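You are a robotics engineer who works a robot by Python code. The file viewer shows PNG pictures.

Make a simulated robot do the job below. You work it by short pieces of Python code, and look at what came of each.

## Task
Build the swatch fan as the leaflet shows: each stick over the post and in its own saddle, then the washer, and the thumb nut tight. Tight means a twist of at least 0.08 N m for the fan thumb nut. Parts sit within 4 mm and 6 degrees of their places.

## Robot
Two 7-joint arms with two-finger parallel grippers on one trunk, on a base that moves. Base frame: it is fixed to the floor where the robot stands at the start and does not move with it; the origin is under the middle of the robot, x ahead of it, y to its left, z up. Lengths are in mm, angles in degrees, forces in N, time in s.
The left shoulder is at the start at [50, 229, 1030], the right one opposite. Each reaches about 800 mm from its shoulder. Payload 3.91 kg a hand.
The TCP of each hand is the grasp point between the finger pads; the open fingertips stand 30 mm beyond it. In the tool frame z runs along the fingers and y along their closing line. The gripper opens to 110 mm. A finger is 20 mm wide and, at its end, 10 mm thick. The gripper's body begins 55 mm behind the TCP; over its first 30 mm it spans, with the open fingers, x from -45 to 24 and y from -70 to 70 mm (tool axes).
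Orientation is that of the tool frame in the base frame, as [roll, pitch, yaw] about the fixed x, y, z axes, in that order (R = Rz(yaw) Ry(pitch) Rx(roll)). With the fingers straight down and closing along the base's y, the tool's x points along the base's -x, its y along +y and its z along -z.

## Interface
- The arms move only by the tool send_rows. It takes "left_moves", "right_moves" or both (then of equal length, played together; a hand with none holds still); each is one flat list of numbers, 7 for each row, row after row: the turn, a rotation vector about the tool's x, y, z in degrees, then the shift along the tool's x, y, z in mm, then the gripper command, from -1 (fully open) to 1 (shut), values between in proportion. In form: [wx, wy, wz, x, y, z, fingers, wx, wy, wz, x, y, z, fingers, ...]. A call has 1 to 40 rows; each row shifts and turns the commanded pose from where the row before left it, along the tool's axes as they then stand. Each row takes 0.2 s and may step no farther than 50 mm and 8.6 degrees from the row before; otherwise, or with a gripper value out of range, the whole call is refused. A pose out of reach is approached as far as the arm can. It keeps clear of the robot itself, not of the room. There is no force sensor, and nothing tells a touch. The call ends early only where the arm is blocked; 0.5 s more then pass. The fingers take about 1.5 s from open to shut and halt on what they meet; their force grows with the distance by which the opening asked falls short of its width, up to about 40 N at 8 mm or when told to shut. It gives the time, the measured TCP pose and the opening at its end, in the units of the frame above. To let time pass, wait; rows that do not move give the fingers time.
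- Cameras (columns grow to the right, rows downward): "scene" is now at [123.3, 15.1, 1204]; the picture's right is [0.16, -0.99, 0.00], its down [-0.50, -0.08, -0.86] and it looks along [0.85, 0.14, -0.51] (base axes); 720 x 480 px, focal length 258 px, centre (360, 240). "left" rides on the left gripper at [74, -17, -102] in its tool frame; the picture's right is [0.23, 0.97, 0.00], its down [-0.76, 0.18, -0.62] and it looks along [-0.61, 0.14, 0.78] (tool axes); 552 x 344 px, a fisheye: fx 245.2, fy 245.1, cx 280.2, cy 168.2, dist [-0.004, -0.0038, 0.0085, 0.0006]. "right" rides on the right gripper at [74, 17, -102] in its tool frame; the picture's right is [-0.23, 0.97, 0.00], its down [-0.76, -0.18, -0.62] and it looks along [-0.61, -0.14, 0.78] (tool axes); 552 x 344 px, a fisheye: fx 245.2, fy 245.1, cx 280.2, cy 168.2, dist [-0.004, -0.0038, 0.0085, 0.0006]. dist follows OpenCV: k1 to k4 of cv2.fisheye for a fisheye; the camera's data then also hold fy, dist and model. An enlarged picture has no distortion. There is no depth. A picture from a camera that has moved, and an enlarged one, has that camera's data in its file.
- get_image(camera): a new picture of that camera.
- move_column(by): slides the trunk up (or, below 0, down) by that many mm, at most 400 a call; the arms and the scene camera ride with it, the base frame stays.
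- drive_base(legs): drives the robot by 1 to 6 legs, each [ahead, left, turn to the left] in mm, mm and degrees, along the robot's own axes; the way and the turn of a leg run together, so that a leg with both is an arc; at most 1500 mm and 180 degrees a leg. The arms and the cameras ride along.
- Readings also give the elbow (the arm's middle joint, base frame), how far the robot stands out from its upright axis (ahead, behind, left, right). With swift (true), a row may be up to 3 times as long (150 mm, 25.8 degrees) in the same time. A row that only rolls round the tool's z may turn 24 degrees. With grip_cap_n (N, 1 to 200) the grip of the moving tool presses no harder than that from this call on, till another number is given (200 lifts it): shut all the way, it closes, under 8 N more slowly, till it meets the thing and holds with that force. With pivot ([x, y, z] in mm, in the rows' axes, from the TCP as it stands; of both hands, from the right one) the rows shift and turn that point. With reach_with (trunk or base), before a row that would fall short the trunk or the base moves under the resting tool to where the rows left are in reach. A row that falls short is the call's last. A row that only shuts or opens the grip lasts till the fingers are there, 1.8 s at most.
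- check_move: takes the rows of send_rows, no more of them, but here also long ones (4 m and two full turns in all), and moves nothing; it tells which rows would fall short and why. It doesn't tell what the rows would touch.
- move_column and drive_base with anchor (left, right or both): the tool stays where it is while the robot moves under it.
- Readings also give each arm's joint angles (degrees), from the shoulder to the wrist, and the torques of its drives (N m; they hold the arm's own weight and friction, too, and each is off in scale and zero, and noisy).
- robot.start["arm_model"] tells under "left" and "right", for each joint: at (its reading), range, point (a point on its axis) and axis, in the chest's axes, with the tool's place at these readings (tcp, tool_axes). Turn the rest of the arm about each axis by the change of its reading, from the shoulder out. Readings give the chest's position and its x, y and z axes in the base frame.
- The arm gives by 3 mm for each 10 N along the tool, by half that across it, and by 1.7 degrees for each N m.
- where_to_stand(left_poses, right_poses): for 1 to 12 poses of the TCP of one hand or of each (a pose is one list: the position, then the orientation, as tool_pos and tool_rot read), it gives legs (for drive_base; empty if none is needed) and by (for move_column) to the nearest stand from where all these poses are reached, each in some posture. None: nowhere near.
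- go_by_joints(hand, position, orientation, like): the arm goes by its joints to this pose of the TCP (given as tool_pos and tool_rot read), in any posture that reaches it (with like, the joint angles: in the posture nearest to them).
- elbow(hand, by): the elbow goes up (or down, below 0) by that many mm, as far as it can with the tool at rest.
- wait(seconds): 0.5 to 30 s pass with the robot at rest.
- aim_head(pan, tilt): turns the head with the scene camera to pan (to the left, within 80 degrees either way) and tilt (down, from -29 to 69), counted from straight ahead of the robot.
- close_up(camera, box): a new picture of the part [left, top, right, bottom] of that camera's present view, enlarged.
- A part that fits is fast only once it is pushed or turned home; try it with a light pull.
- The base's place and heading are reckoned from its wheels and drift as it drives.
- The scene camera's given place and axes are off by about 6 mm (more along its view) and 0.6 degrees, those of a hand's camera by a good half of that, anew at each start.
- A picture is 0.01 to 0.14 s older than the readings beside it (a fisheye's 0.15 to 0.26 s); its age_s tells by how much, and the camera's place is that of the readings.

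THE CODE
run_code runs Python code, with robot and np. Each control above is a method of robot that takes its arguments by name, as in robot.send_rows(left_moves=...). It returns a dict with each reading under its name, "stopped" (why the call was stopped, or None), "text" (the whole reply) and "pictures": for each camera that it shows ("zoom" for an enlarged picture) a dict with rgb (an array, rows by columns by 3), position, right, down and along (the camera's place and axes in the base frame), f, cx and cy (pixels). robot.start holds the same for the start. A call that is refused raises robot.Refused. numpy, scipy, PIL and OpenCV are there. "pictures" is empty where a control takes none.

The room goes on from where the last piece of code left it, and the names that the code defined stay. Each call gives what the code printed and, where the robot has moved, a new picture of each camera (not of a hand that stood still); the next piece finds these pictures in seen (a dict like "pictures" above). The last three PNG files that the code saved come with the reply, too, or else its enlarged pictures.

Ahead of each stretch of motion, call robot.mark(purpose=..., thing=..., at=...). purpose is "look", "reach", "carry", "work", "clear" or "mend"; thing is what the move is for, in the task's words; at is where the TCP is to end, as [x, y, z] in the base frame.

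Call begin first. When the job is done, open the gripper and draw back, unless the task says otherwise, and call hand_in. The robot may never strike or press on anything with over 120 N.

Request:
begin()

```text
The code runs in /workdir/runs/start0.
clock: 0.0
left_tool_pos: [311.3, 166.2, 1143.9]
left_tool_rot: [-179.9, 0.0, -179.8]
left_width: 110.1
left_joint angles: [130.9, 41.8, -79.3, 104.6, 133.0, -115.2, 76.1]
left_joint torques: [8.12, -1.67, 3.79, -2.71, -0.02, 0.0, -0.01]
left_elbow: [229.9, 419.4, 1193.1]
right_tool_pos: [381.3, -165.8, 1128.2]
right_tool_rot: [179.9, -0.1, -180.0]
right_width: 109.8
right_joint angles: [125.5, 37.8, -82.4, 94.1, -57.1, 115.2, -114.0]
right_joint torques: [10.14, -1.55, 4.85, -1.95, 0.05, 0.04, 0.0]
right_elbow: [258.2, -404.4, 1184.7]
trunk travel left (down, up): [-250.0, 253.0]
robot x, y, heading: [0.6, 1.2, -0.1]
stands out: [427.0, 295.0, 486.0, 468.0]
chest position: [0.5, -0.2, 1029.7]
chest axes: [[1.0, 0.0, 0.0], [0.0, 1.0, 0.0], [0.0, 0.0, 1.0]]
head pan, tilt: [9.1, 30.6]
at 0 s; pictures: scene, right, left
```

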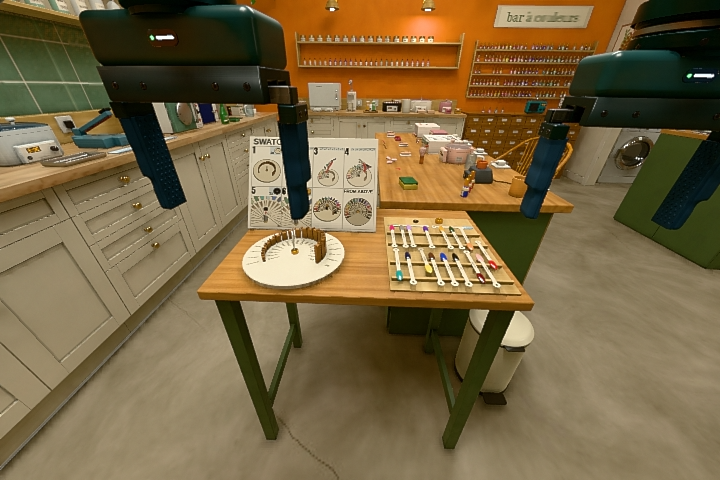

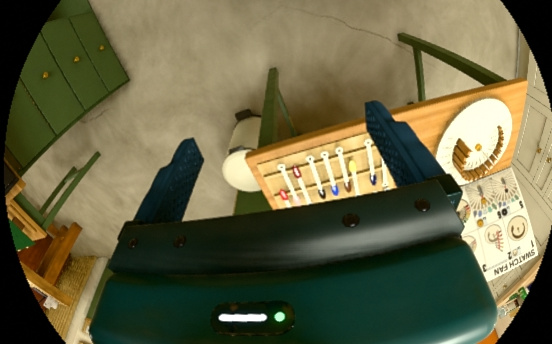

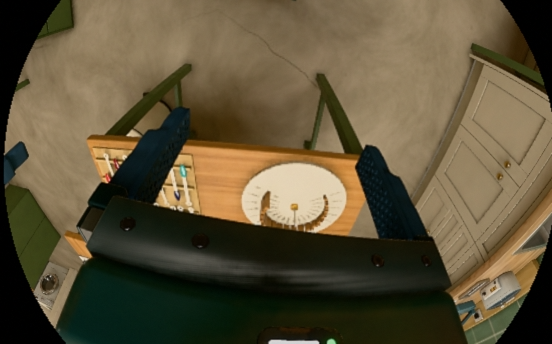

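```python
from PIL import Image
import cv2, json
def save(p,name):
    Image.fromarray(np.asarray(p['rgb']).astype(np.uint8)).save(name)
print(robot.start.keys())
print({k:v for k,v in robot.start['pictures']['scene'].items() if k!='rgb'})
print(robot.start['arm_model'])
r=robot.close_up(camera='scene',box=[240,125,400,240]); zl=r['pictures']['zoom']; save(zl,'leaf.png')
print(r['text']); print({k:v for k,v in zl.items() if k!='rgb'}, zl['rgb'].shape)
r=robot.close_up(camera='scene',box=[230,210,360,297]); zp=r['pictures']['zoom']; save(zp,'plate.png')
r=robot.close_up(camera='scene',box=[375,205,530,305]); zt=r['pictures']['zoom']; save(zt,'tray.png')
```

```text
dict_keys(['stopped', 'text', 'clock', 'left_tool_pos', 'left_tool_rot', 'left_width', 'left_joint angles', 'left_joint torques', 'left_elbow', 'right_tool_pos', 'right_tool_rot', 'right_width', 'right_joint angles', 'right_joint torques', 'right_elbow', 'trunk travel left (down, up)', 'robot x, y, heading', 'stands out', 'chest position', 'chest axes', 'head pan, tilt', 'pictures', 'arm_model'])
{'position': array([ 123.3,   15.1, 1204. ]), 'right': array([ 0.1585, -0.9874,  0.    ]), 'down': array([-0.5029, -0.0807, -0.8605]), 'along': array([ 0.8497,  0.1364, -0.5094]), 'f': 257.9, 'cx': 360.0, 'cy': 240.0, 'age_s': 0.05}
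{'left': {'at': [130.89, 41.76, -79.29, 104.59, 132.97, -115.17, 76.12], 'range': [[-66.0, 170.0], [-23.0, 147.0], [-147.0, 147.0], [2.0, 144.0], [-164.0, 164.0], [-115.0, 115.0], [-172.0, 172.0]], 'point': [[50.0, 164.6, 0.0], [50.0, 229.0, 0.0], [102.4, 290.9, 45.4], [232.3, 420.8, 162.7], [266.1, 345.8, 216.1], [310.8, 166.9, 303.3], [310.8, 166.8, 248.3]], 'axis': [[0.0, -1.0, 0.0], [-0.6546, 0.0, 0.756], [-0.5639, -0.666, -0.4883], [0.7368, -0.1386, -0.6618], [-0.219, 0.8771, -0.4276], [-0.9703, -0.242, 0.0005], [-0.0001, 0.0026, 1.0]], 'slides': [False, False, False, False, False, False, False], 'tcp': [310.8, 166.4, 113.3], 'tool_axes': [[-1.0, -0.0023, -0.0001], [-0.0023, 1.0, -0.0026], [0.0001, -0.0026, -1.0]]}, 'right': {'at': [125.53, 37.76, -82.41, 94.13, -57.06, 115.16, -114.01], 'range': [[-66.0, 170.0], [-23.0, 147.0], [-147.0, 147.0], [2.0, 144.0], [-164.0, 164.0], [-115.0, 115.0], [-172.0, 172.0]], 'point': [[50.0, -164.6, 0.0], [50.0, -229.0, 0.0], [109.8, -285.9, 42.7], [257.8, -403.1, 151.6], [306.7, -335.0, 202.4], [382.1, -166.5, 289.3], [382.1, -166.4, 234.3]], 'axis': [[0.0, -1.0, 0.0], [0.5812, 0.0, -0.8138], [0.6434, -0.6123, 0.4595], [-0.6419, -0.1044, 0.7596], [0.3697, 0.8258, 0.4259], [-0.9128, 0.4084, 0.0005], [-0.0001, 0.001, -1.0]], 'slides': [False, False, False, False, False, False, False], 'tcp': [382.1, -166.3, 99.3], 'tool_axes': [[-1.0, 0.0016, 0.0002], [0.0016, 1.0, 0.001], [-0.0001, 0.001, -1.0]]}}
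4.17 times; it has an f, cx and cy of its own
{'position': array([ 123.3,   15.1, 1204. ]), 'right': array([ 0.1585, -0.9874,  0.    ]), 'down': array([-0.5029, -0.0807, -0.8605]), 'along': array([ 0.8497,  0.1364, -0.5094]), 'f': 1076.4, 'cx': 527.0, 'cy': 480.0, 'age_s': 0.05} (480, 720, 3)
at 0 s; pictures: leaf.png, plate.png, tray.png
```

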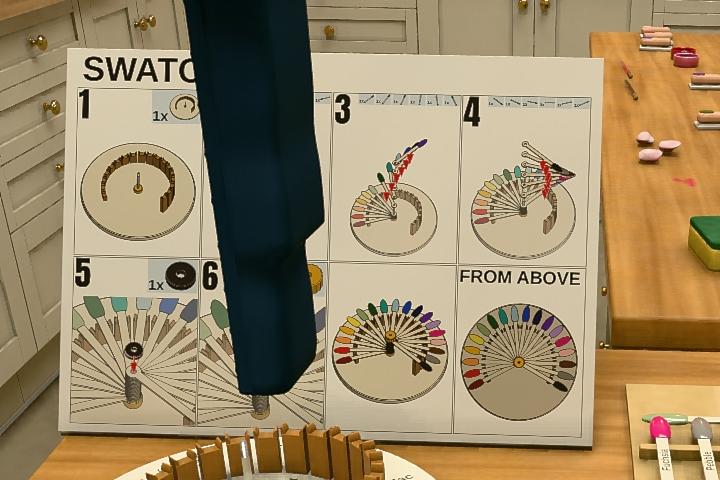

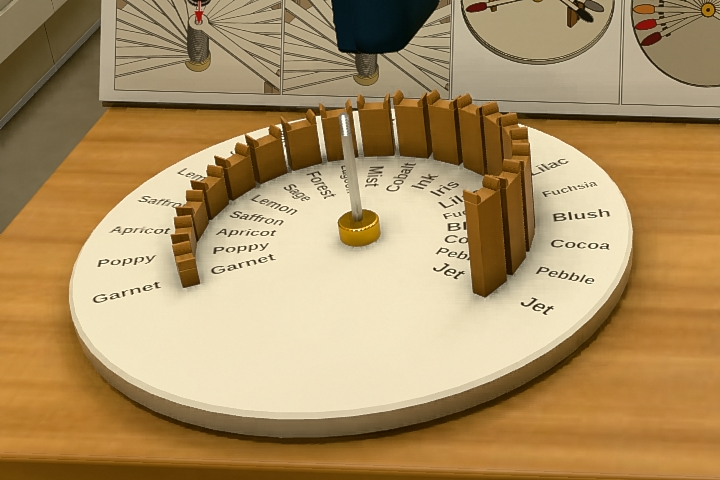

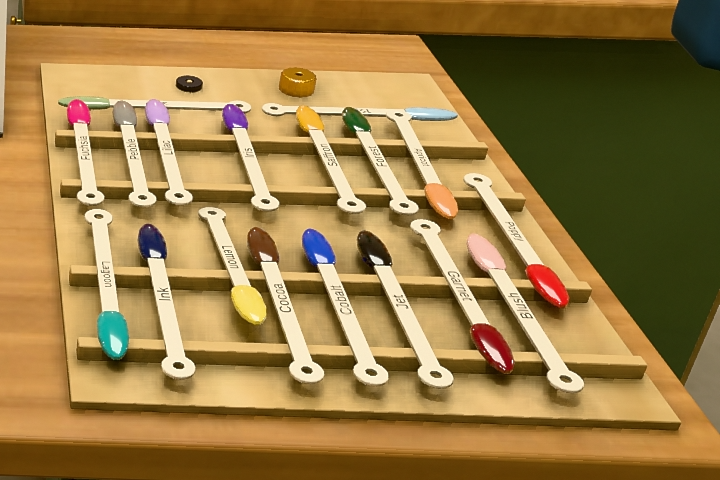

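```python
def zoom(cam,box,name=None):
    r=robot.close_up(camera=cam,box=[float(b) for b in box]); z=r['pictures']['zoom']
    if name: save(z,name)
    return z
z1=zoom('scene',[305,140,385,193],'a.png')
z2=zoom('scene',[305,180,385,233],'b.png')
z3=zoom('scene',[240,140,330,235],'c.png')
```

```text
at 0 s; pictures: a.png, b.png, c.png
```

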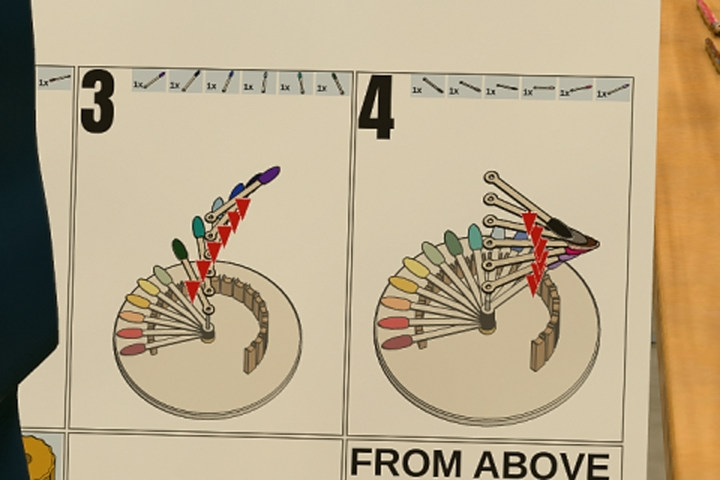

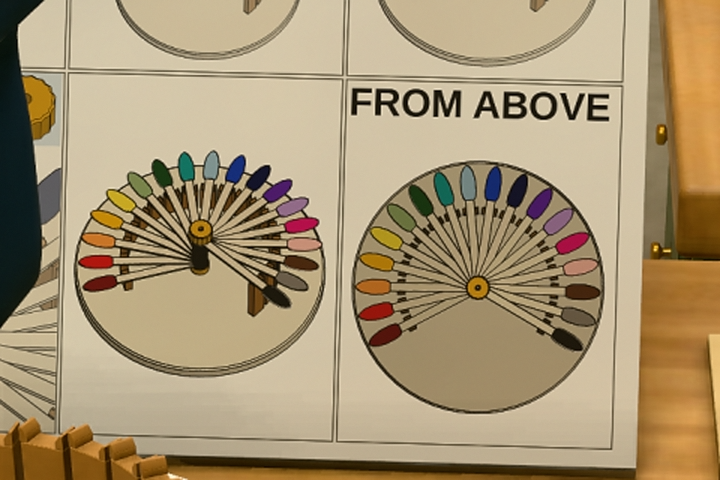

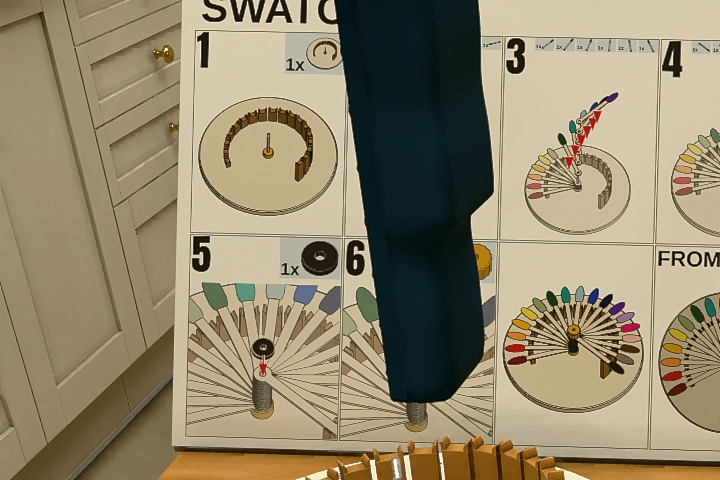

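```python
z4=zoom('scene',[262,220,332,267],'a.png')
z5=zoom('scene',[385,210,465,263],'b.png')
z6=zoom('scene',[430,240,520,300],'c.png')
for k in ['left','right']:
    print({a:b for a,b in robot.start['pictures'][k].items() if a!='rgb'})
```

```text
{'position': array([ 238.1,  148.6, 1245.5]), 'right': array([-0.2296,  0.9732, -0.002 ]), 'down': array([0.7612, 0.1809, 0.6228]), 'along': array([ 0.6065,  0.1414, -0.7823]), 'f': 245.2, 'cx': 280.2, 'cy': 168.2, 'fy': 245.1, 'dist': array([-0.004 , -0.0038,  0.0085,  0.0006]), 'model': 'fisheye', 'age_s': 0.168}
{'position': array([ 306.7, -149.2, 1231.4]), 'right': array([0.2279, 0.9737, 0.0014]), 'down': array([ 0.762 , -0.1792,  0.6222]), 'along': array([ 0.6062, -0.1407, -0.7828]), 'f': 245.2, 'cx': 280.2, 'cy': 168.2, 'fy': 245.1, 'dist': array([-0.004 , -0.0038,  0.0085,  0.0006]), 'model': 'fisheye', 'age_s': 0.203}
at 0 s; pictures: a.png, b.png, c.png
```

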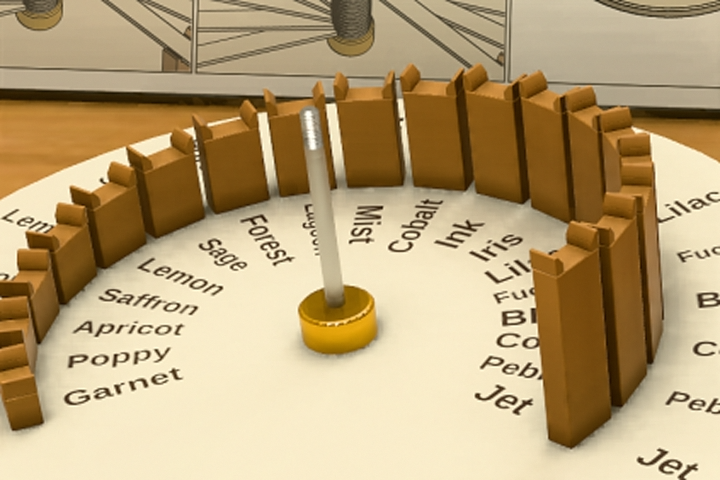

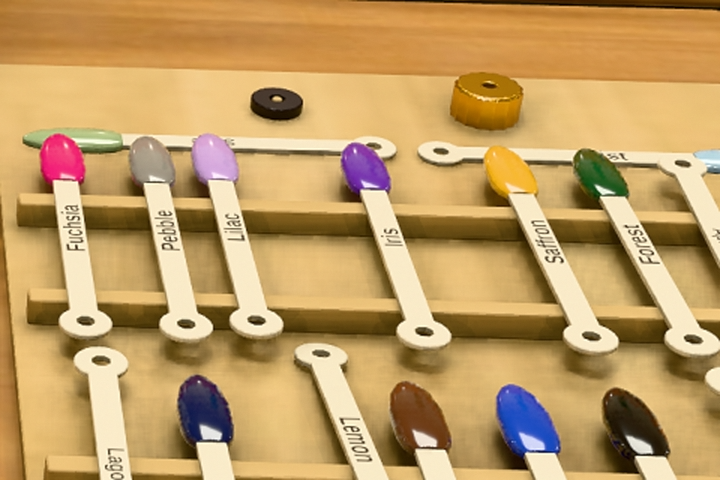

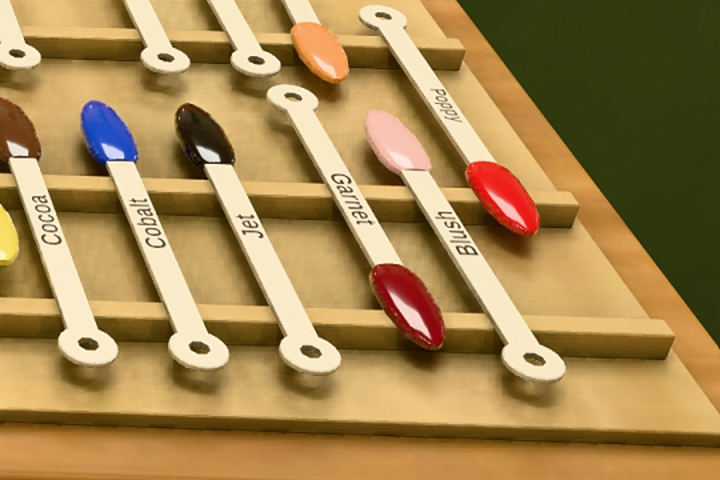

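```python
z7=zoom('left',[240,155,350,235],'a.png')
z8=zoom('right',[425,90,525,190],'b.png')
z9=zoom('right',[265,130,405,215],'c.png')
for z in (z7,z8,z9): print({a:b for a,b in z.items() if a!='rgb'},z['rgb'].shape)
```

```text
{'position': array([ 238.1,  148.6, 1245.5]), 'right': array([-0.2296,  0.9732, -0.002 ]), 'down': array([0.7612, 0.1809, 0.6228]), 'along': array([ 0.6065,  0.1414, -0.7823]), 'f': 1173.4, 'cx': 199.1, 'cy': 139.3, 'age_s': 0.168} (552, 552, 3)
{'position': array([ 306.7, -149.2, 1231.4]), 'right': array([0.2279, 0.9737, 0.0014]), 'down': array([ 0.762 , -0.1792,  0.6222]), 'along': array([ 0.6062, -0.1407, -0.7828]), 'f': 570.5, 'cx': -384.5, 'cy': 385.9, 'age_s': 0.203} (552, 552, 3)
{'position': array([ 306.7, -149.2, 1231.4]), 'right': array([0.2279, 0.9737, 0.0014]), 'down': array([ 0.762 , -0.1792,  0.6222]), 'along': array([ 0.6062, -0.1407, -0.7828]), 'f': 875.9, 'cx': 55.1, 'cy': 258.3, 'age_s': 0.203} (552, 552, 3)
at 0 s; pictures: a.png, b.png, c.png
```

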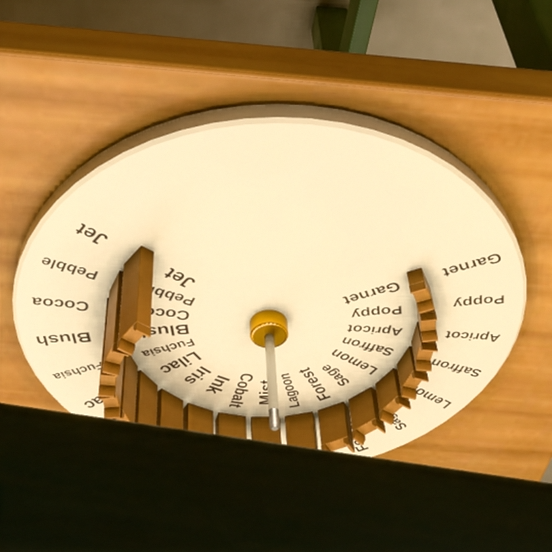

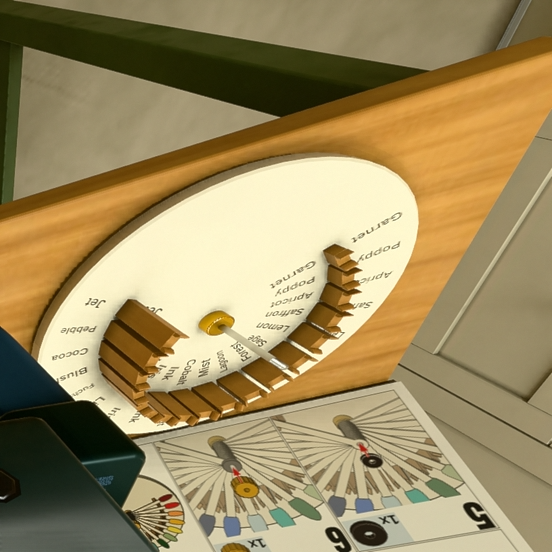

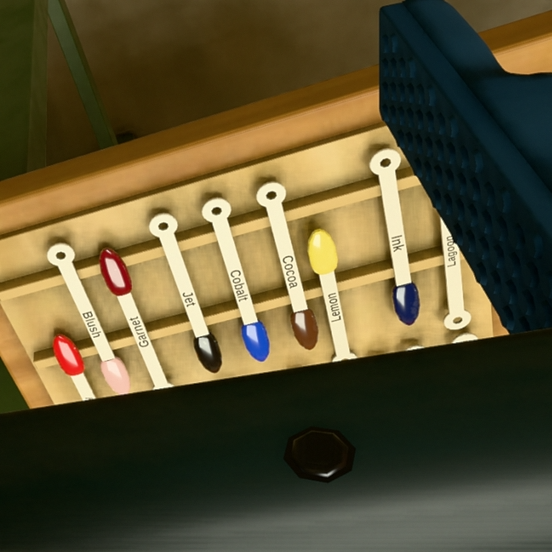

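```python
from scipy.spatial.transform import Rotation as Rot
np.set_printoptions(precision=2,suppress=True,linewidth=150)
def camR(p): 
    M=np.array([p['right'],p['down'],p['along']],float).T
    U,S,Vt=np.linalg.svd(M); return U@Vt
def ray(p,u,v):
    if p.get('model')=='fisheye':
        K=np.array([[p['f'],0,p['cx']],[0,p['fy'],p['cy']],[0,0,1.]])
        xy=cv2.fisheye.undistortPoints(np.array([[[u,v]]],float),K,np.array(p['dist'],float))[0,0]
    else: xy=np.array([(u-p['cx'])/p['f'],(v-p['cy'])/p['f']])
    d=camR(p)@np.array([xy[0],xy[1],1.]); return np.array(p['position'],float),d/np.linalg.norm(d)
def proj(p,X):
    X=np.atleast_2d(np.array(X,float)); c=(X-np.array(p['position']))@camR(p)
    if p.get('model')=='fisheye':
        r=np.hypot(c[:,0],c[:,1]); th=np.arctan2(r,c[:,2]); k=p['dist']
        td=th*(1+k[0]*th**2+k[1]*th**4+k[2]*th**6+k[3]*th**8); s=td/np.maximum(r,1e-9)
        return np.c_[p['f']*c[:,0]*s+p['cx'],p['fy']*c[:,1]*s+p['cy']]
    return np.c_[p['f']*c[:,0]/c[:,2]+p['cx'],p['f']*c[:,1]/c[:,2]+p['cy']]
def tri(*obs):
    A=np.zeros((3,3));b=np.zeros(3);rs=[]
    for p,u,v in obs:
        o,d=ray(p,u,v);P=np.eye(3)-np.outer(d,d);A+=P;b+=P@o;rs.append((o,P))
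    X=np.linalg.solve(A,b); return X,np.array([np.linalg.norm(P@(X-o)) for o,P in rs])
def onz(p,u,v,z):
    o,d=ray(p,u,v); return o+d*(z-o[2])/d[2]
print('post top',tri((z4,310,112),(z7,275,426),(z8,293,374)))
print('post base',tri((z4,336,303),(z7,269,332),(z8,220,326)))
print('post base SL',tri((z4,336,303),(z7,269,332)))
print('jet',tri((zt,435,375),(z9,163,226)))
print('cobalt',tri((zt,371,372),(z9,216,210)))
print('cocoa',tri((zt,307,370),(z9,271,195)))
print('ink',tri((zt,178,366),(z9,385,162)))
print('blush',tri((zt,566,379),(z9,61,255)))
print('lagoon',tri((zt,98,216),(z9,457,320)))
print('jet nail end',tri((z6,185,104),(z9,213,372)))
```

```text
post top (array([677.66, 287.32, 886.86]), array([6.22, 2.79, 3.55]))
post base (array([677.54, 287.2 , 825.41]), array([3.33, 3.47, 2.31]))
post base SL (array([700.09, 295.52, 808.36]), array([0.62, 0.62]))
jet (array([ 618.55, -157.97,  814.41]), array([2.1, 2.1]))
cobalt (array([ 612.44, -126.16,  816.98]), array([1.87, 1.87]))
cocoa (array([608.21, -94.69, 817.9 ]), array([2.14, 2.14]))
ink (array([599.69, -31.7 , 819.04]), array([1.99, 1.99]))
blush (array([ 626.64, -221.65,  813.59]), array([2.17, 2.17]))
lagoon (array([730.7 ,  12.75, 819.67]), array([1.97, 1.97]))
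jet nail end (array([ 751.12, -143.34,  811.74]), array([1.59, 1.59]))
at 0 s; pictures: none, as the robot has not moved
```

```python
S0=robot.start['pictures']['scene'];L0=robot.start['pictures']['left'];R0=robot.start['pictures']['right']
for n,(u,v) in dict(fl=(271,438),fr=(449,447),bl=(297,347),br=(430,352),binl=(458,375),pedal=(494,400)).items(): print(n,onz(S0,u,v,0))
print('corner FR',tri((S0,534,303),(L0,88,141),(R0,246,158)))
print('corner FL',tri((S0,198,292),(R0,527,84)))
for z in (790,800):
  for n,(u,v) in dict(fl=(198,292),fr=(534,303),br=(466,211),bl=(250,229)).items(): print(z,n,onz(S0,u,v,z))
eyes=dict(Fuchsia=(90,196),Pebble=(142,198),Lilac=(179,196),Iris=(265,202),Saffron=(351,204),Forest=(404,206),Apricot=(399,114),Poppy=(477,179),Lagoon=(98,216),Ink=(178,366),Lemon=(212,213),Cocoa=(307,370),Cobalt=(371,372),Jet=(435,375),Garnet=(425,226),Blush=(566,379),Sage=(237,106),Mist=(276,108))
tips=dict(Fuchsia=(77,100),Pebble=(123,101),Lilac=(155,100),Iris=(231,105),Saffron=(304,106),Forest=(349,108),Apricot=(451,218),Poppy=(561,306),Lagoon=(115,359),Ink=(149,225),Lemon=(257,323),Cocoa=(257,228),Cobalt=(310,230),Jet=(364,232),Garnet=(506,372),Blush=(472,235),Sage=(59,102),Mist=(458,115))
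for k in eyes:
    e=onz(zt,*eyes[k],816);t=onz(zt,*tips[k],818);d=t-e
    print(k,e,t,round(np.hypot(d[0],d[1]),1),round(np.degrees(np.arctan2(d[1],d[0])),1))
print('washer',onz(zt,189,81,808),'nut',onz(zt,297,73,818))
z=zoom('scene',[180,280,560,480],'a.png')
z=zoom('left',[60,0,400,200],'b.png')
```

```text
fl [544.02 442.3   -0.  ]
fr [ 625.62 -254.91    0.  ]
bl [960.28 493.28   0.  ]
br [1042.6  -212.11    0.  ]
binl [ 934.42 -337.44    0.  ]
pedal [ 838.83 -477.34    0.  ]
corner FR (array([ 607.94, -299.06,  790.74]), array([4.99, 9.06, 5.26]))
corner FL (array([517.38, 465.11, 792.42]), array([2.79, 2.79]))
790 fl [516.59 463.93 790.  ]
790 fr [ 602.97 -301.03  790.  ]
790 br [1097.93 -246.12  790.  ]
790 bl [827.1  506.45 790.  ]
800 fl [507.09 453.09 800.  ]
800 fr [ 591.38 -293.39  800.  ]
800 br [1074.39 -239.81  800.  ]
800 bl [810.1  494.58 800.  ]
Fuchsia [755.47  17.33 816.  ] [879.19  32.1  818.  ] 124.6 6.8
Pebble [758.18 -14.2  816.  ] [882.77   0.18 818.  ] 125.4 6.6
Lilac [764.13 -36.6  816.  ] [887.87 -21.98 818.  ] 124.6 6.7
Iris [765.4  -88.16 816.  ] [888.57 -74.26 818.  ] 124.0 6.4
Saffron [ 771.33 -139.52  816.  ] [ 895.08 -124.32  818.  ] 124.7 7.0
Forest [ 774.06 -170.88  816.  ] [ 896.95 -154.81  818.  ] 123.9 7.5
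Apricot [ 897.19 -188.56  816.  ] [ 761.28 -195.07  818.  ] 136.1 -177.3
Poppy [ 814.34 -221.79  816.  ] [ 680.58 -234.62  818.  ] 134.4 -174.5
Lagoon [733.47  11.59 816.  ] [599.05  -1.99 818.  ] 135.1 -174.2
Ink [601.03 -33.23 816.  ] [725.26 -18.36 818.  ] 125.1 6.8
Lemon [747.64 -55.79 816.  ] [640.06 -74.17 818.  ] 109.1 -170.3
Cocoa [608.07 -96.37 816.  ] [732.03 -80.75 818.  ] 124.9 7.2
Cobalt [ 611.53 -127.49  816.  ] [ 734.76 -111.13  818.  ] 124.3 7.6
Jet [ 614.19 -158.32  816.  ] [ 737.57 -141.92  818.  ] 124.5 7.6
Garnet [ 753.08 -179.2   816.  ] [ 619.55 -192.4   818.  ] 134.2 -174.4
Blush [ 621.26 -221.27  816.  ] [ 744.24 -203.27  818.  ] 124.3 8.3
Sage [891.66 -78.78 816.  ] [874.13  44.38 818.  ] 124.4 98.1
Mist [ 892.89 -105.45  816.  ] [ 898.1  -227.22  818.  ] 121.9 -87.6
washer [942.82 -47.89 808.  ] nut [ 948.07 -124.82  818.  ]
at 0 s; pictures: a.png, b.png
```

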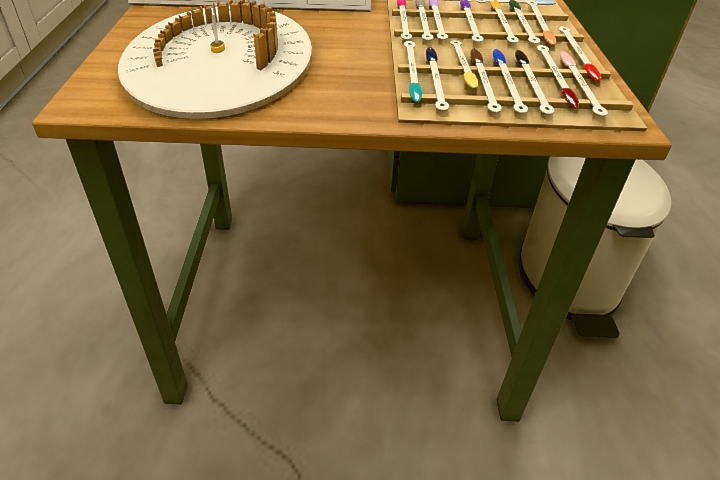

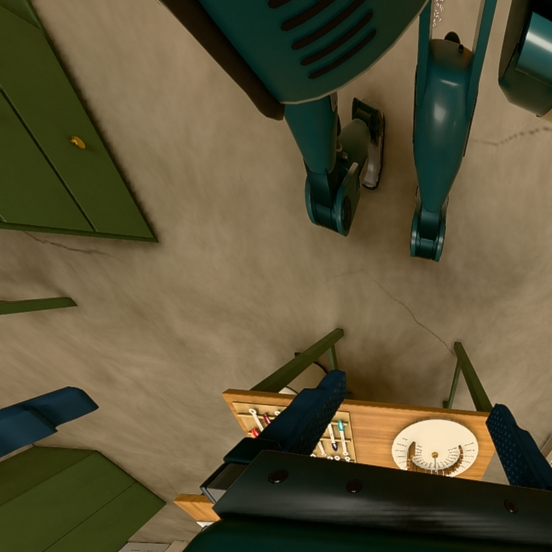

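```python
import time
AM=robot.start['arm_model']
def fk(side,q):
    m=AM[side];R=np.eye(3);t=np.zeros(3);pts=[]
    for i in range(7):
        a=np.array(m['axis'][i]);a/=np.linalg.norm(a);p=np.array(m['point'][i])
        pts.append(R@p+t)
        Ri=Rot.from_rotvec(a*np.radians(q[i]-m['at'][i])).as_matrix()
        t=R@(p-Ri@p)+t;R=R@Ri
    return R@np.array(m['tcp'])+t,R@np.array(m['tool_axes']).T,np.array(pts)
def Rpsi(psi): return Rot.from_euler('z',psi,degrees=True).as_matrix()@np.diag([-1.,1,-1])
from scipy.optimize import least_squares
def ik(side,P,R,q0,elbz=None):
    rg=np.array(AM[side]['range'])
    def f(q):
        p,r,pts=fk(side,q)
        e=[*(p-P),*(Rot.from_matrix(r@R.T).as_rotvec()*300)]
        if elbz is not None: e.append(0.2*(pts[3][2]-elbz))
        else: e+=list(0.002*(q-q0))
        return e
    s=least_squares(f,np.array(q0,float)); return s.x,np.linalg.norm(s.fun[:6]),fk(side,s.x)[2][3]
qf=[80,40,-70,90,120,-90,0]
for P in ([330,-300,-230],[350,150,-230],[500,-200,-230]):
  for ez in (0,-80,-150,-200):
    q,e,el=ik('right',np.array(P),Rpsi(0),qf,ez); print(P,ez,q.round(0),round(e,1),el.round(0))
za=zoom('left',[150,0,400,60],'a.png');zb=zoom('right',[250,0,500,60],'b.png')
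```

```text
[330, -300, -230] 0 [  93.   77. -102.  131.   84.  -83.   54.] 0.0 [ 137. -527.   -0.]
[330, -300, -230] -80 [ 36.  71. -39. 131.  78. -98.  51.] 0.0 [ 128. -519.  -80.]
[330, -300, -230] -150 [-160.  121.  163.  131.   70. -113.   47.] 0.0 [ 125. -490. -150.]
[330, -300, -230] -200 [  16.   47.   -8.  131.   62. -124.   41.] 0.0 [ 127. -454. -200.]
[350, 150, -230] 0 [ 91. -11. -98.  83.  92. -82.  94.] 0.0 [ 350. -148.    0.]
[350, 150, -230] -80 [ 74. -12. -82.  83.  73. -99.  92.] 0.0 [ 339. -148.  -80.]
[350, 150, -230] -150 [  58.  -16.  -66.   82.   51. -114.   83.] 0.0 [ 302. -126. -150.]
[350, 150, -230] -200 [  39.  -27.  -49.   82.   18. -126.   64.] 0.0 [ 231.  -75. -200.]
[500, -200, -230] 0 [ 91.  41. -98.  92.  90. -82.  51.] 0.0 [ 297. -418.    0.]
[500, -200, -230] -80 [ 70.  39. -68.  92.  75. -99.  49.] 0.0 [ 289. -410.  -80.]
[500, -200, -230] -150 [  54.   30.  -43.   92.   57. -114.   42.] 0.0 [ 280. -373. -150.]
[500, -200, -230] -200 [  44.   17.  -24.   92.   36. -125.   29.] 0.0 [ 272. -313. -200.]
at 0 s; pictures: a.png, b.png
```

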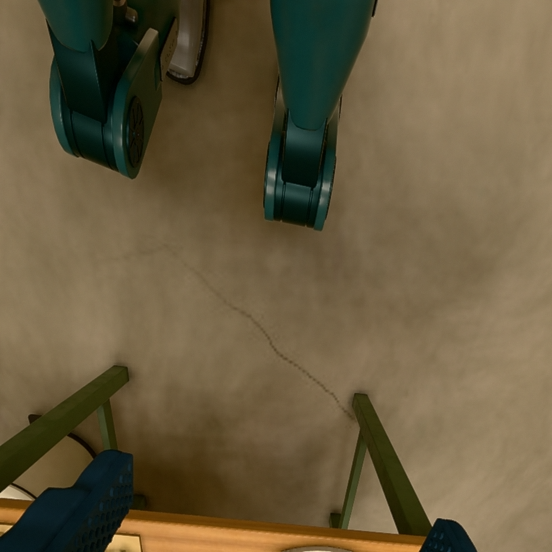

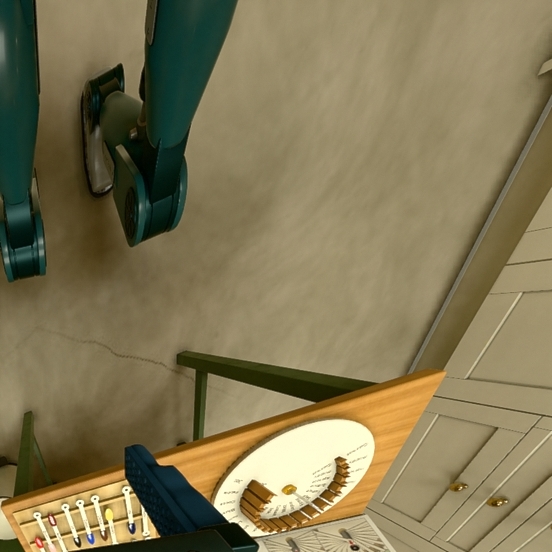

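```python
print('left knee',tri((za,298,226),(zb,158,238)))
print('right knee',tri((za,100,168),(zb,26,278)))
zc=zoom('left',[60,0,400,200],'a.png');zd=zoom('right',[150,0,490,200],'b.png')
print({a:b for a,b in zc.items() if a!='rgb'}); print({a:b for a,b in zd.items() if a!='rgb'})
```

```text
left knee (array([220.31, 155.41, 416.49]), array([0.57, 0.57]))
right knee (array([ 219.12, -149.57,  414.72]), array([3.88, 3.88]))
{'position': array([ 238.1,  148.6, 1245.5]), 'right': array([-0.23,  0.97, -0.  ]), 'down': array([0.76, 0.18, 0.62]), 'along': array([ 0.61,  0.14, -0.78]), 'f': 197.4, 'cx': 423.1, 'cy': 423.1, 'age_s': 0.168}
{'position': array([ 306.7, -149.2, 1231.4]), 'right': array([0.23, 0.97, 0.  ]), 'down': array([ 0.76, -0.18,  0.62]), 'along': array([ 0.61, -0.14, -0.78]), 'f': 248.3, 'cx': 179.5, 'cy': 403.2, 'age_s': 0.203}
at 0 s; pictures: a.png, b.png
```

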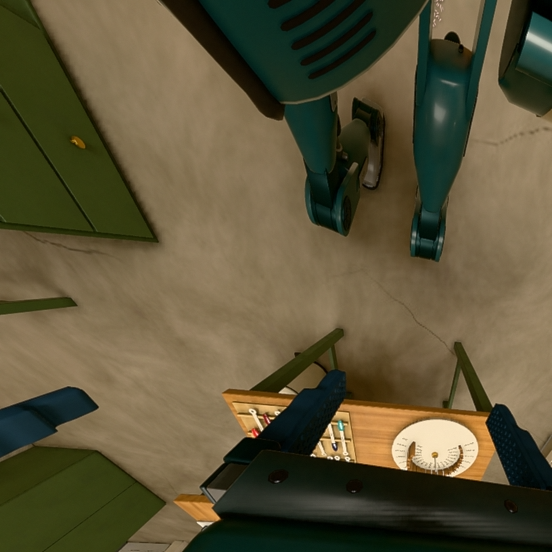

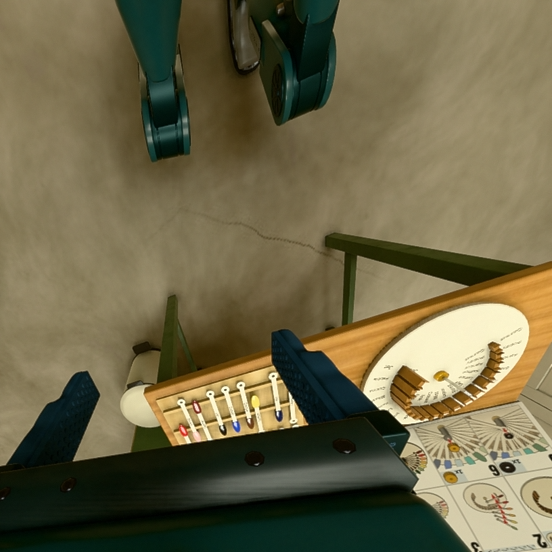

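```python
robot.mark(purpose='reach',thing='Garnet stick',at=[690,-185,960])
r=robot.drive_base(legs=[[305,65,16]]); print(r['text'])
r=robot.aim_head(pan=-15,tilt=48); print(r['text'])
```

```text
clock: 2.3
left_tool_pos: [528.1, 350.2, 1143.3]
left_tool_rot: [-179.8, 0.0, -163.6]
left_width: 110.1
left_joint angles: [130.9, 41.8, -79.3, 104.6, 133.0, -115.2, 76.1]
left_joint torques: [8.11, -1.94, 3.89, -2.8, -0.02, 0.06, -0.01]
left_elbow: [381.6, 572.8, 1192.9]
right_tool_pos: [690.1, 51.9, 1130.1]
right_tool_rot: [179.9, -0.1, -163.6]
right_width: 109.8
right_joint angles: [125.5, 37.8, -82.4, 94.1, -57.1, 115.2, -114.0]
right_joint torques: [10.0, -1.67, 4.82, -2.39, 0.0, -0.02, -0.07]
right_elbow: [636.7, -211.9, 1181.8]
trunk travel left (down, up): [-250.0, 253.0]
robot x, y, heading: [278.2, 103.5, 16.5]
stands out: [427.0, 295.0, 486.0, 468.0]
chest position: [276.9, 102.7, 1030.9]
chest axes: [[0.9594, 0.2822, -0.0003], [-0.2822, 0.9594, -0.0001], [0.0002, 0.0002, 1.0]]
head pan, tilt: [9.1, 30.6]
clock: 3.6
left_tool_pos: [528.4, 350.3, 1143.4]
left_tool_rot: [-179.9, 0.0, -163.6]
left_width: 110.1
left_joint angles: [130.9, 41.8, -79.3, 104.6, 133.0, -115.2, 76.1]
left_joint torques: [8.16, -1.52, 3.93, -2.68, 0.01, 0.04, 0.03]
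left_elbow: [380.7, 573.1, 1193.9]
right_tool_pos: [690.5, 52.0, 1130.1]
right_tool_rot: [179.9, -0.1, -163.6]
right_width: 109.8
right_joint angles: [125.5, 37.8, -82.4, 94.1, -57.1, 115.2, -114.0]
right_joint torques: [10.01, -1.59, 5.2, -2.1, 0.03, 0.02, -0.04]
right_elbow: [636.7, -211.9, 1181.8]
trunk travel left (down, up): [-250.0, 253.0]
robot x, y, heading: [278.7, 103.7, 16.5]
stands out: [427.0, 295.0, 486.0, 468.0]
chest position: [277.2, 102.8, 1030.9]
chest axes: [[0.9593, 0.2823, 0.0], [-0.2823, 0.9593, 0.0], [0.0, 0.0, 1.0]]
head pan, tilt: [-14.9, 47.9]
at 4 s; pictures: scene, right, left
```

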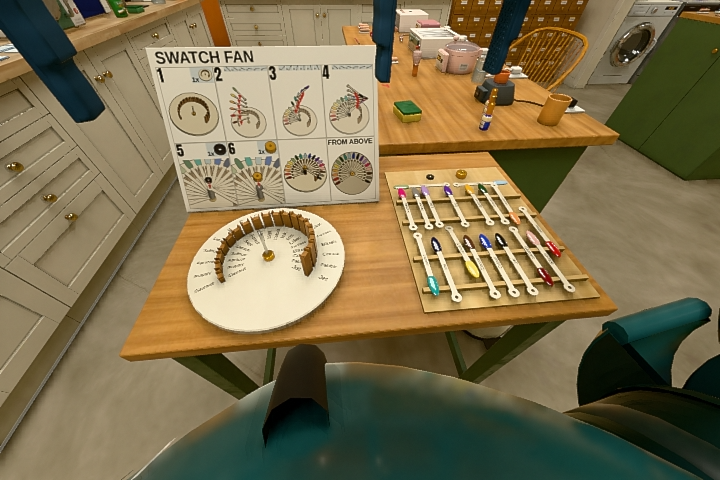

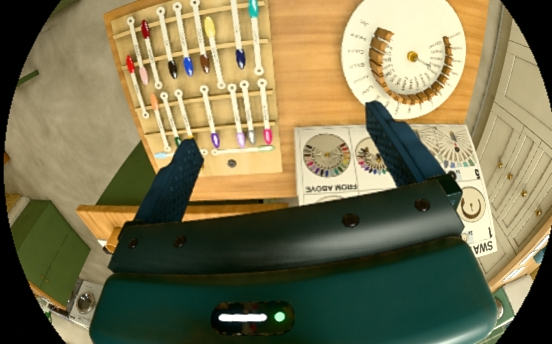

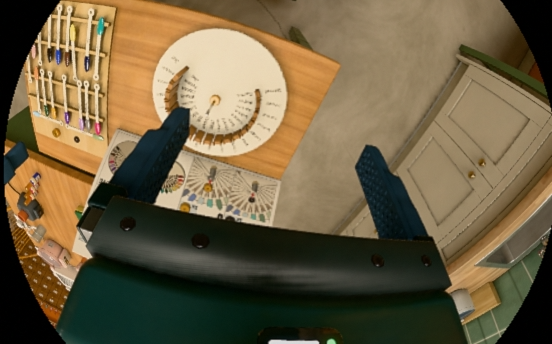

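```python
S1,R1,L1=seen['scene'],seen['right'],seen['left']; rd1=r
lf1=zoom('scene',[145,45,385,212],'a.png')
lf2=zoom('scene',[170,135,290,212],'b.png')
lf3=zoom('scene',[200,62,320,142],'c.png')
```

```text
at 4 s; pictures: a.png, b.png, c.png
```

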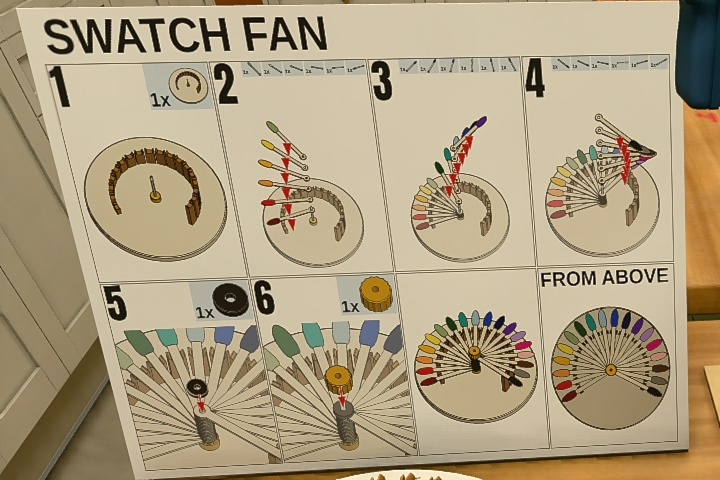

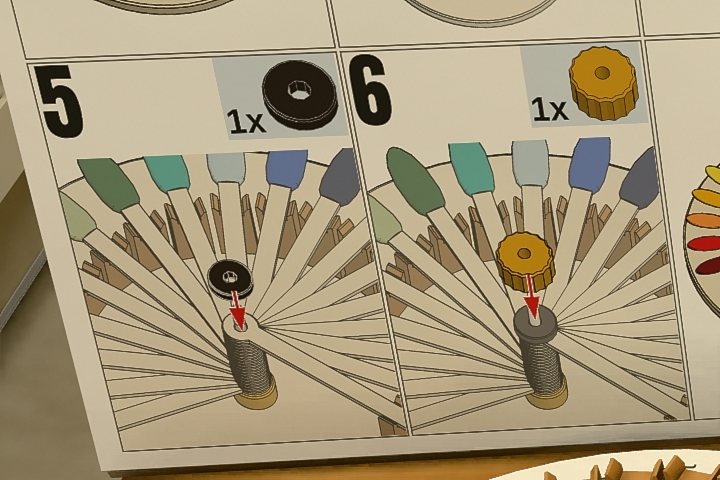

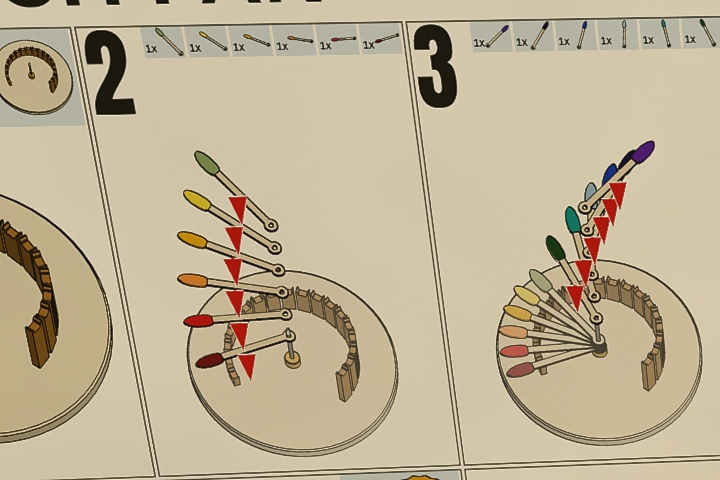

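```python
pS=zoom('scene',[205,203,325,290],'a.png')
pR=zoom('right',[362,10,462,105],'b.png')
pL=zoom('left',[160,55,270,155],'c.png')
for z in (pS,pR,pL): print({a:b for a,b in z.items() if a!='rgb'},z['rgb'].shape)
```

```text
{'position': array([ 388.1,  113.8, 1176.9]), 'right': array([ 0.03, -1.  ,  0.  ]), 'down': array([-0.74, -0.02, -0.67]), 'along': array([ 0.67,  0.02, -0.74]), 'f': 1422.8, 'cx': 884.1, 'cy': 204.1, 'age_s': 0.027} (480, 720, 3)
{'position': array([ 615.4,   46.9, 1229.4]), 'right': array([-0.05,  1.  ,  0.  ]), 'down': array([0.78, 0.04, 0.62]), 'along': array([ 0.62,  0.04, -0.78]), 'f': 712.0, 'cx': -253.2, 'cy': 723.8, 'age_s': 0.18} (552, 552, 3)
{'position': array([ 463.9,  313.6, 1244.8]), 'right': array([-0.49,  0.87, -0.  ]), 'down': array([0.68, 0.39, 0.62]), 'along': array([ 0.54,  0.31, -0.78]), 'f': 1020.6, 'cx': 594.2, 'cy': 583.5, 'age_s': 0.178} (552, 552, 3)
at 4 s; pictures: a.png, b.png, c.png
```

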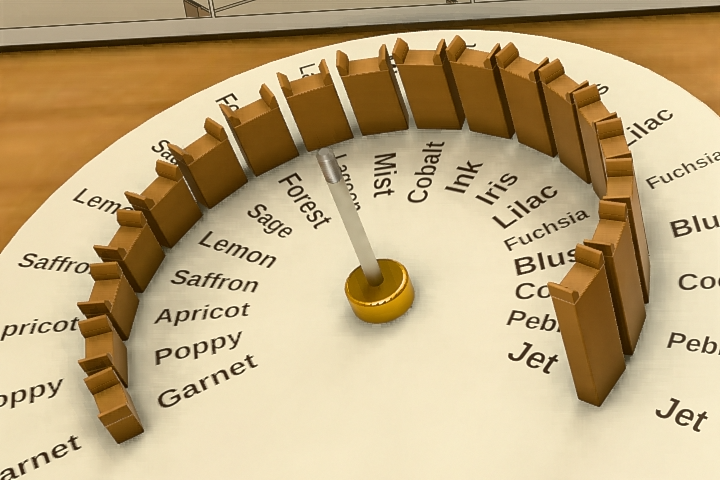

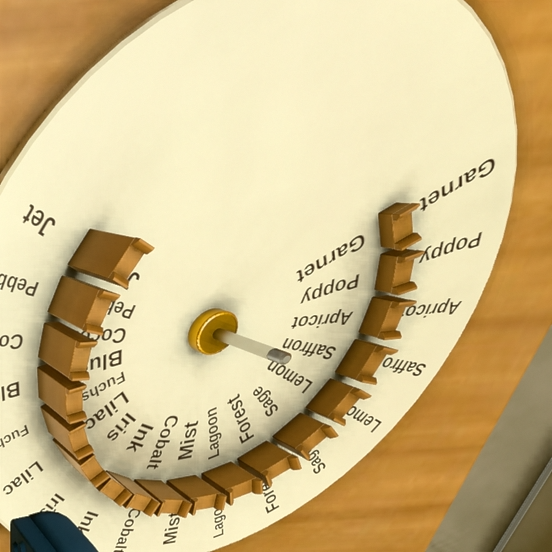

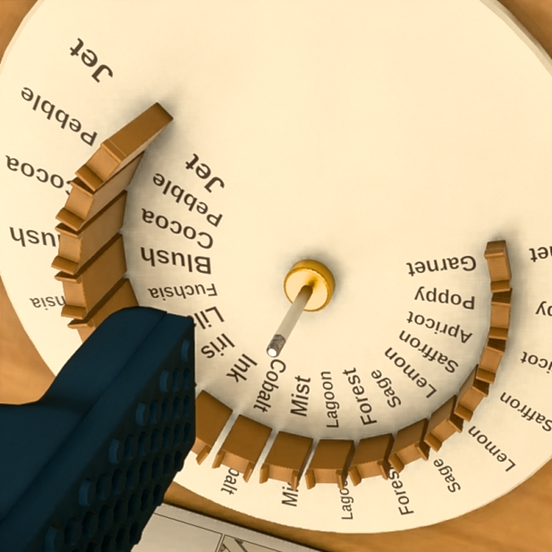

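```python
tS=zoom('scene',[382,165,602,312],'a.png')
tR=zoom('right',[115,0,285,175],'b.png')
tL=zoom('left',[25,0,120,150],'c.png')
for z in (tS,tR,tL): print({a:b for a,b in z.items() if a!='rgb'},z['rgb'].shape)
```

```text
{'position': array([ 388.1,  113.8, 1176.9]), 'right': array([ 0.03, -1.  ,  0.  ]), 'down': array([-0.74, -0.02, -0.67]), 'along': array([ 0.67,  0.02, -0.74]), 'f': 842.1, 'cx': -71.0, 'cy': 244.9, 'age_s': 0.027} (480, 720, 3)
{'position': array([ 615.4,   46.9, 1229.4]), 'right': array([-0.05,  1.  ,  0.  ]), 'down': array([0.78, 0.04, 0.62]), 'along': array([ 0.62,  0.04, -0.78]), 'f': 522.8, 'cx': 532.1, 'cy': 534.5, 'age_s': 0.18} (552, 552, 3)
{'position': array([ 463.9,  313.6, 1244.8]), 'right': array([-0.49,  0.87, -0.  ]), 'down': array([0.68, 0.39, 0.62]), 'along': array([ 0.54,  0.31, -0.78]), 'f': 268.3, 'cx': 575.2, 'cy': 575.2, 'age_s': 0.178} (552, 552, 3)
at 4 s; pictures: a.png, b.png, c.png
```

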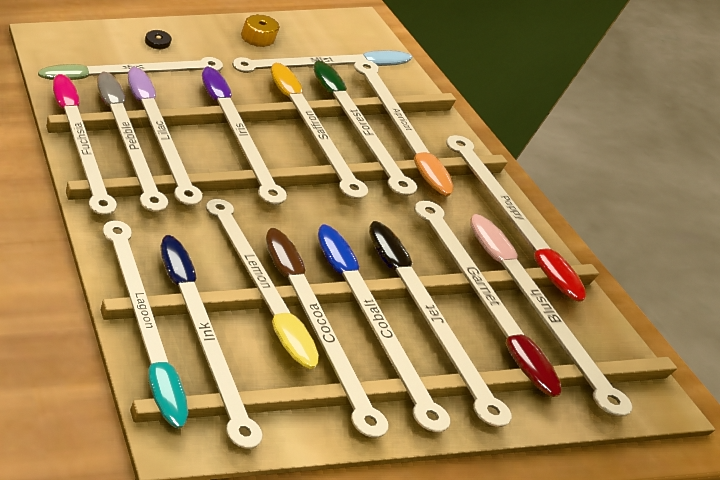

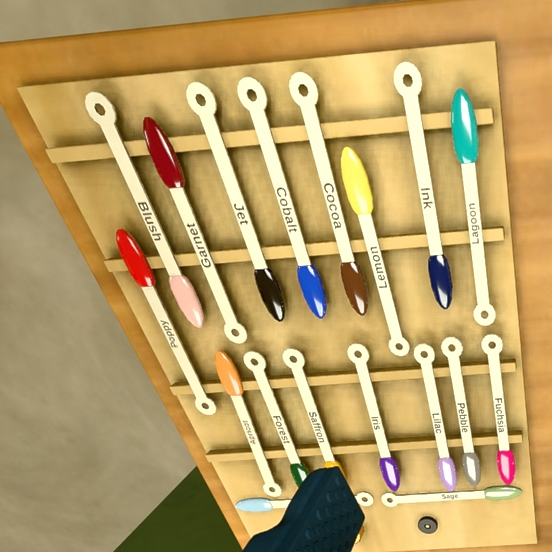

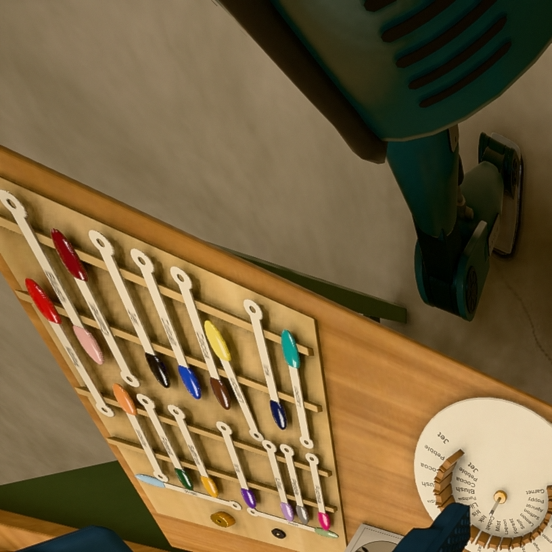

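```python
ORDER=['Garnet','Poppy','Apricot','Saffron','Lemon','Sage','Forest','Lagoon','Mist','Cobalt','Ink','Iris','Lilac','Fuchsia','Blush','Cocoa','Pebble','Jet']
eS=dict(Fuchsia=(102,202),Pebble=(153,200),Lilac=(188,193),Iris=(272,192),Saffron=(353,186),Forest=(402,184),Apricot=(366,65),Poppy=(460,143),Lagoon=(117,230),Ink=(244,430),Lemon=(219,206),Cocoa=(370,419),Cobalt=(431,414),Jet=(492,409),Garnet=(429,209),Blush=(612,399),Sage=(210,63),Mist=(244,63))
eR=dict(Fuchsia=(492,344),Pebble=(452,347),Lilac=(424,353),Iris=(358,354),Saffron=(293,357),Forest=(254,361),Apricot=(272,488),Poppy=(205,406),Lagoon=(484,314),Ink=(407,79),Lemon=(399,346),Cocoa=(303,89),Cobalt=(251,93),Jet=(201,99),Garnet=(236,333),Blush=(100,109),Sage=(390,499),Mist=(365,498))
E0={}
for k in ORDER:
    X,e=tri((tS,*eS[k]),(tR,*eR[k]));E0[k]=X;print(k,X,e)
print('post top',tri((pS,324,154),(pR,287,357),(pL,273,351)))
print('post base',tri((pS,375,279),(pR,220,334),(pL,308,288)))
print('washer',tri((tS,158,37),(tR,427,525)))
def ortho(p,C,ang,hx,hy,res=0.1,tilt=0):
    # plane through C; picture columns run along direction ang, rows to its right-hand side (seen from above)
    a=np.radians(ang);u=np.array([np.cos(a),np.sin(a),tilt]);v=np.array([np.sin(a),-np.cos(a),0])
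    xs=np.arange(-hx,hx+1e-6,res);ys=np.arange(-hy,hy+1e-6,res)
    G=np.array(C)[None,None]+xs[None,:,None]*u+ys[:,None,None]*v
    uv=proj(p,G.reshape(-1,3)).reshape(len(ys),len(xs),2).astype(np.float32)
    return cv2.remap(np.asarray(p['rgb']).astype(np.uint8),uv[...,0],uv[...,1],cv2.INTER_LINEAR),G
def shot(cam,base,X,half):
    X=np.array(X,float);h=np.broadcast_to(half,3)
    pts=np.array([X+h*np.array([i,j,k]) for i in(-1,1) for j in(-1,1) for k in(-1,1)])
    uv=proj(base,pts);H,W=base['rgb'].shape[:2]
    b=[max(0,uv[:,0].min()),max(0,uv[:,1].min()),min(W,uv[:,0].max()),min(H,uv[:,1].max())]
    return zoom(cam,b)
rows=[]
shots1={}
for cam,base in(('scene',S1),('right',R1),('left',L1)):
    row=[]
    for k in ORDER:
        try: z=shot(cam,base,E0[k],[18,18,5]); shots1[cam,k]=z; row.append(ortho(z,E0[k],7,15,15,0.2)[0])
        except Exception as ex: print(cam,k,ex); row.append(np.zeros((151,151,3),np.uint8))
    rows+= [np.hstack(row[:9]),np.hstack(row[9:])]
Image.fromarray(np.vstack(rows)).save('a.png')
```

```text
Garnet [ 759.56 -181.48  807.05] [2.71 2.71]
Poppy [ 825.38 -228.01  804.08] [2.32 2.32]
Apricot [ 905.2  -189.11  808.82] [2.61 2.61]
Saffron [ 775.06 -138.93  810.8 ] [2.43 2.43]
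Lemon [764.33 -55.22 802.23] [2.95 2.95]
Sage [917.7  -80.31 800.16] [3.02 3.02]
Forest [ 781.66 -173.16  806.92] [2.39 2.39]
Lagoon [732.61  14.19 812.67] [3.21 3.21]
Mist [ 917.37 -105.04  800.78] [3.3 3.3]
Cobalt [ 611.62 -126.56  811.79] [2.08 2.08]
Ink [599.79 -31.12 813.3 ] [2.68 2.68]
Iris [770.   -87.22 809.56] [3.02 3.02]
Lilac [765.22 -33.66 812.32] [3.11 3.11]
Fuchsia [754.54  20.65 814.02] [3.07 3.07]
Blush [ 624.69 -224.    808.2 ] [1.67 1.67]
Cocoa [607.84 -94.73 812.37] [2.57 2.57]
Pebble [759.44 -11.32 811.57] [3.21 3.21]
Jet [ 616.13 -158.84  810.3 ] [2.18 2.18]
post top (array([674.26, 289.18, 879.76]), array([4.65, 3.46, 4.1 ]))
post base (array([674.14, 289.6 , 821.44]), array([4.46, 3.14, 2.84]))
washer (array([945.4 , -45.1 , 803.88]), array([3.09, 3.09]))
at 4 s; pictures: a.png
```

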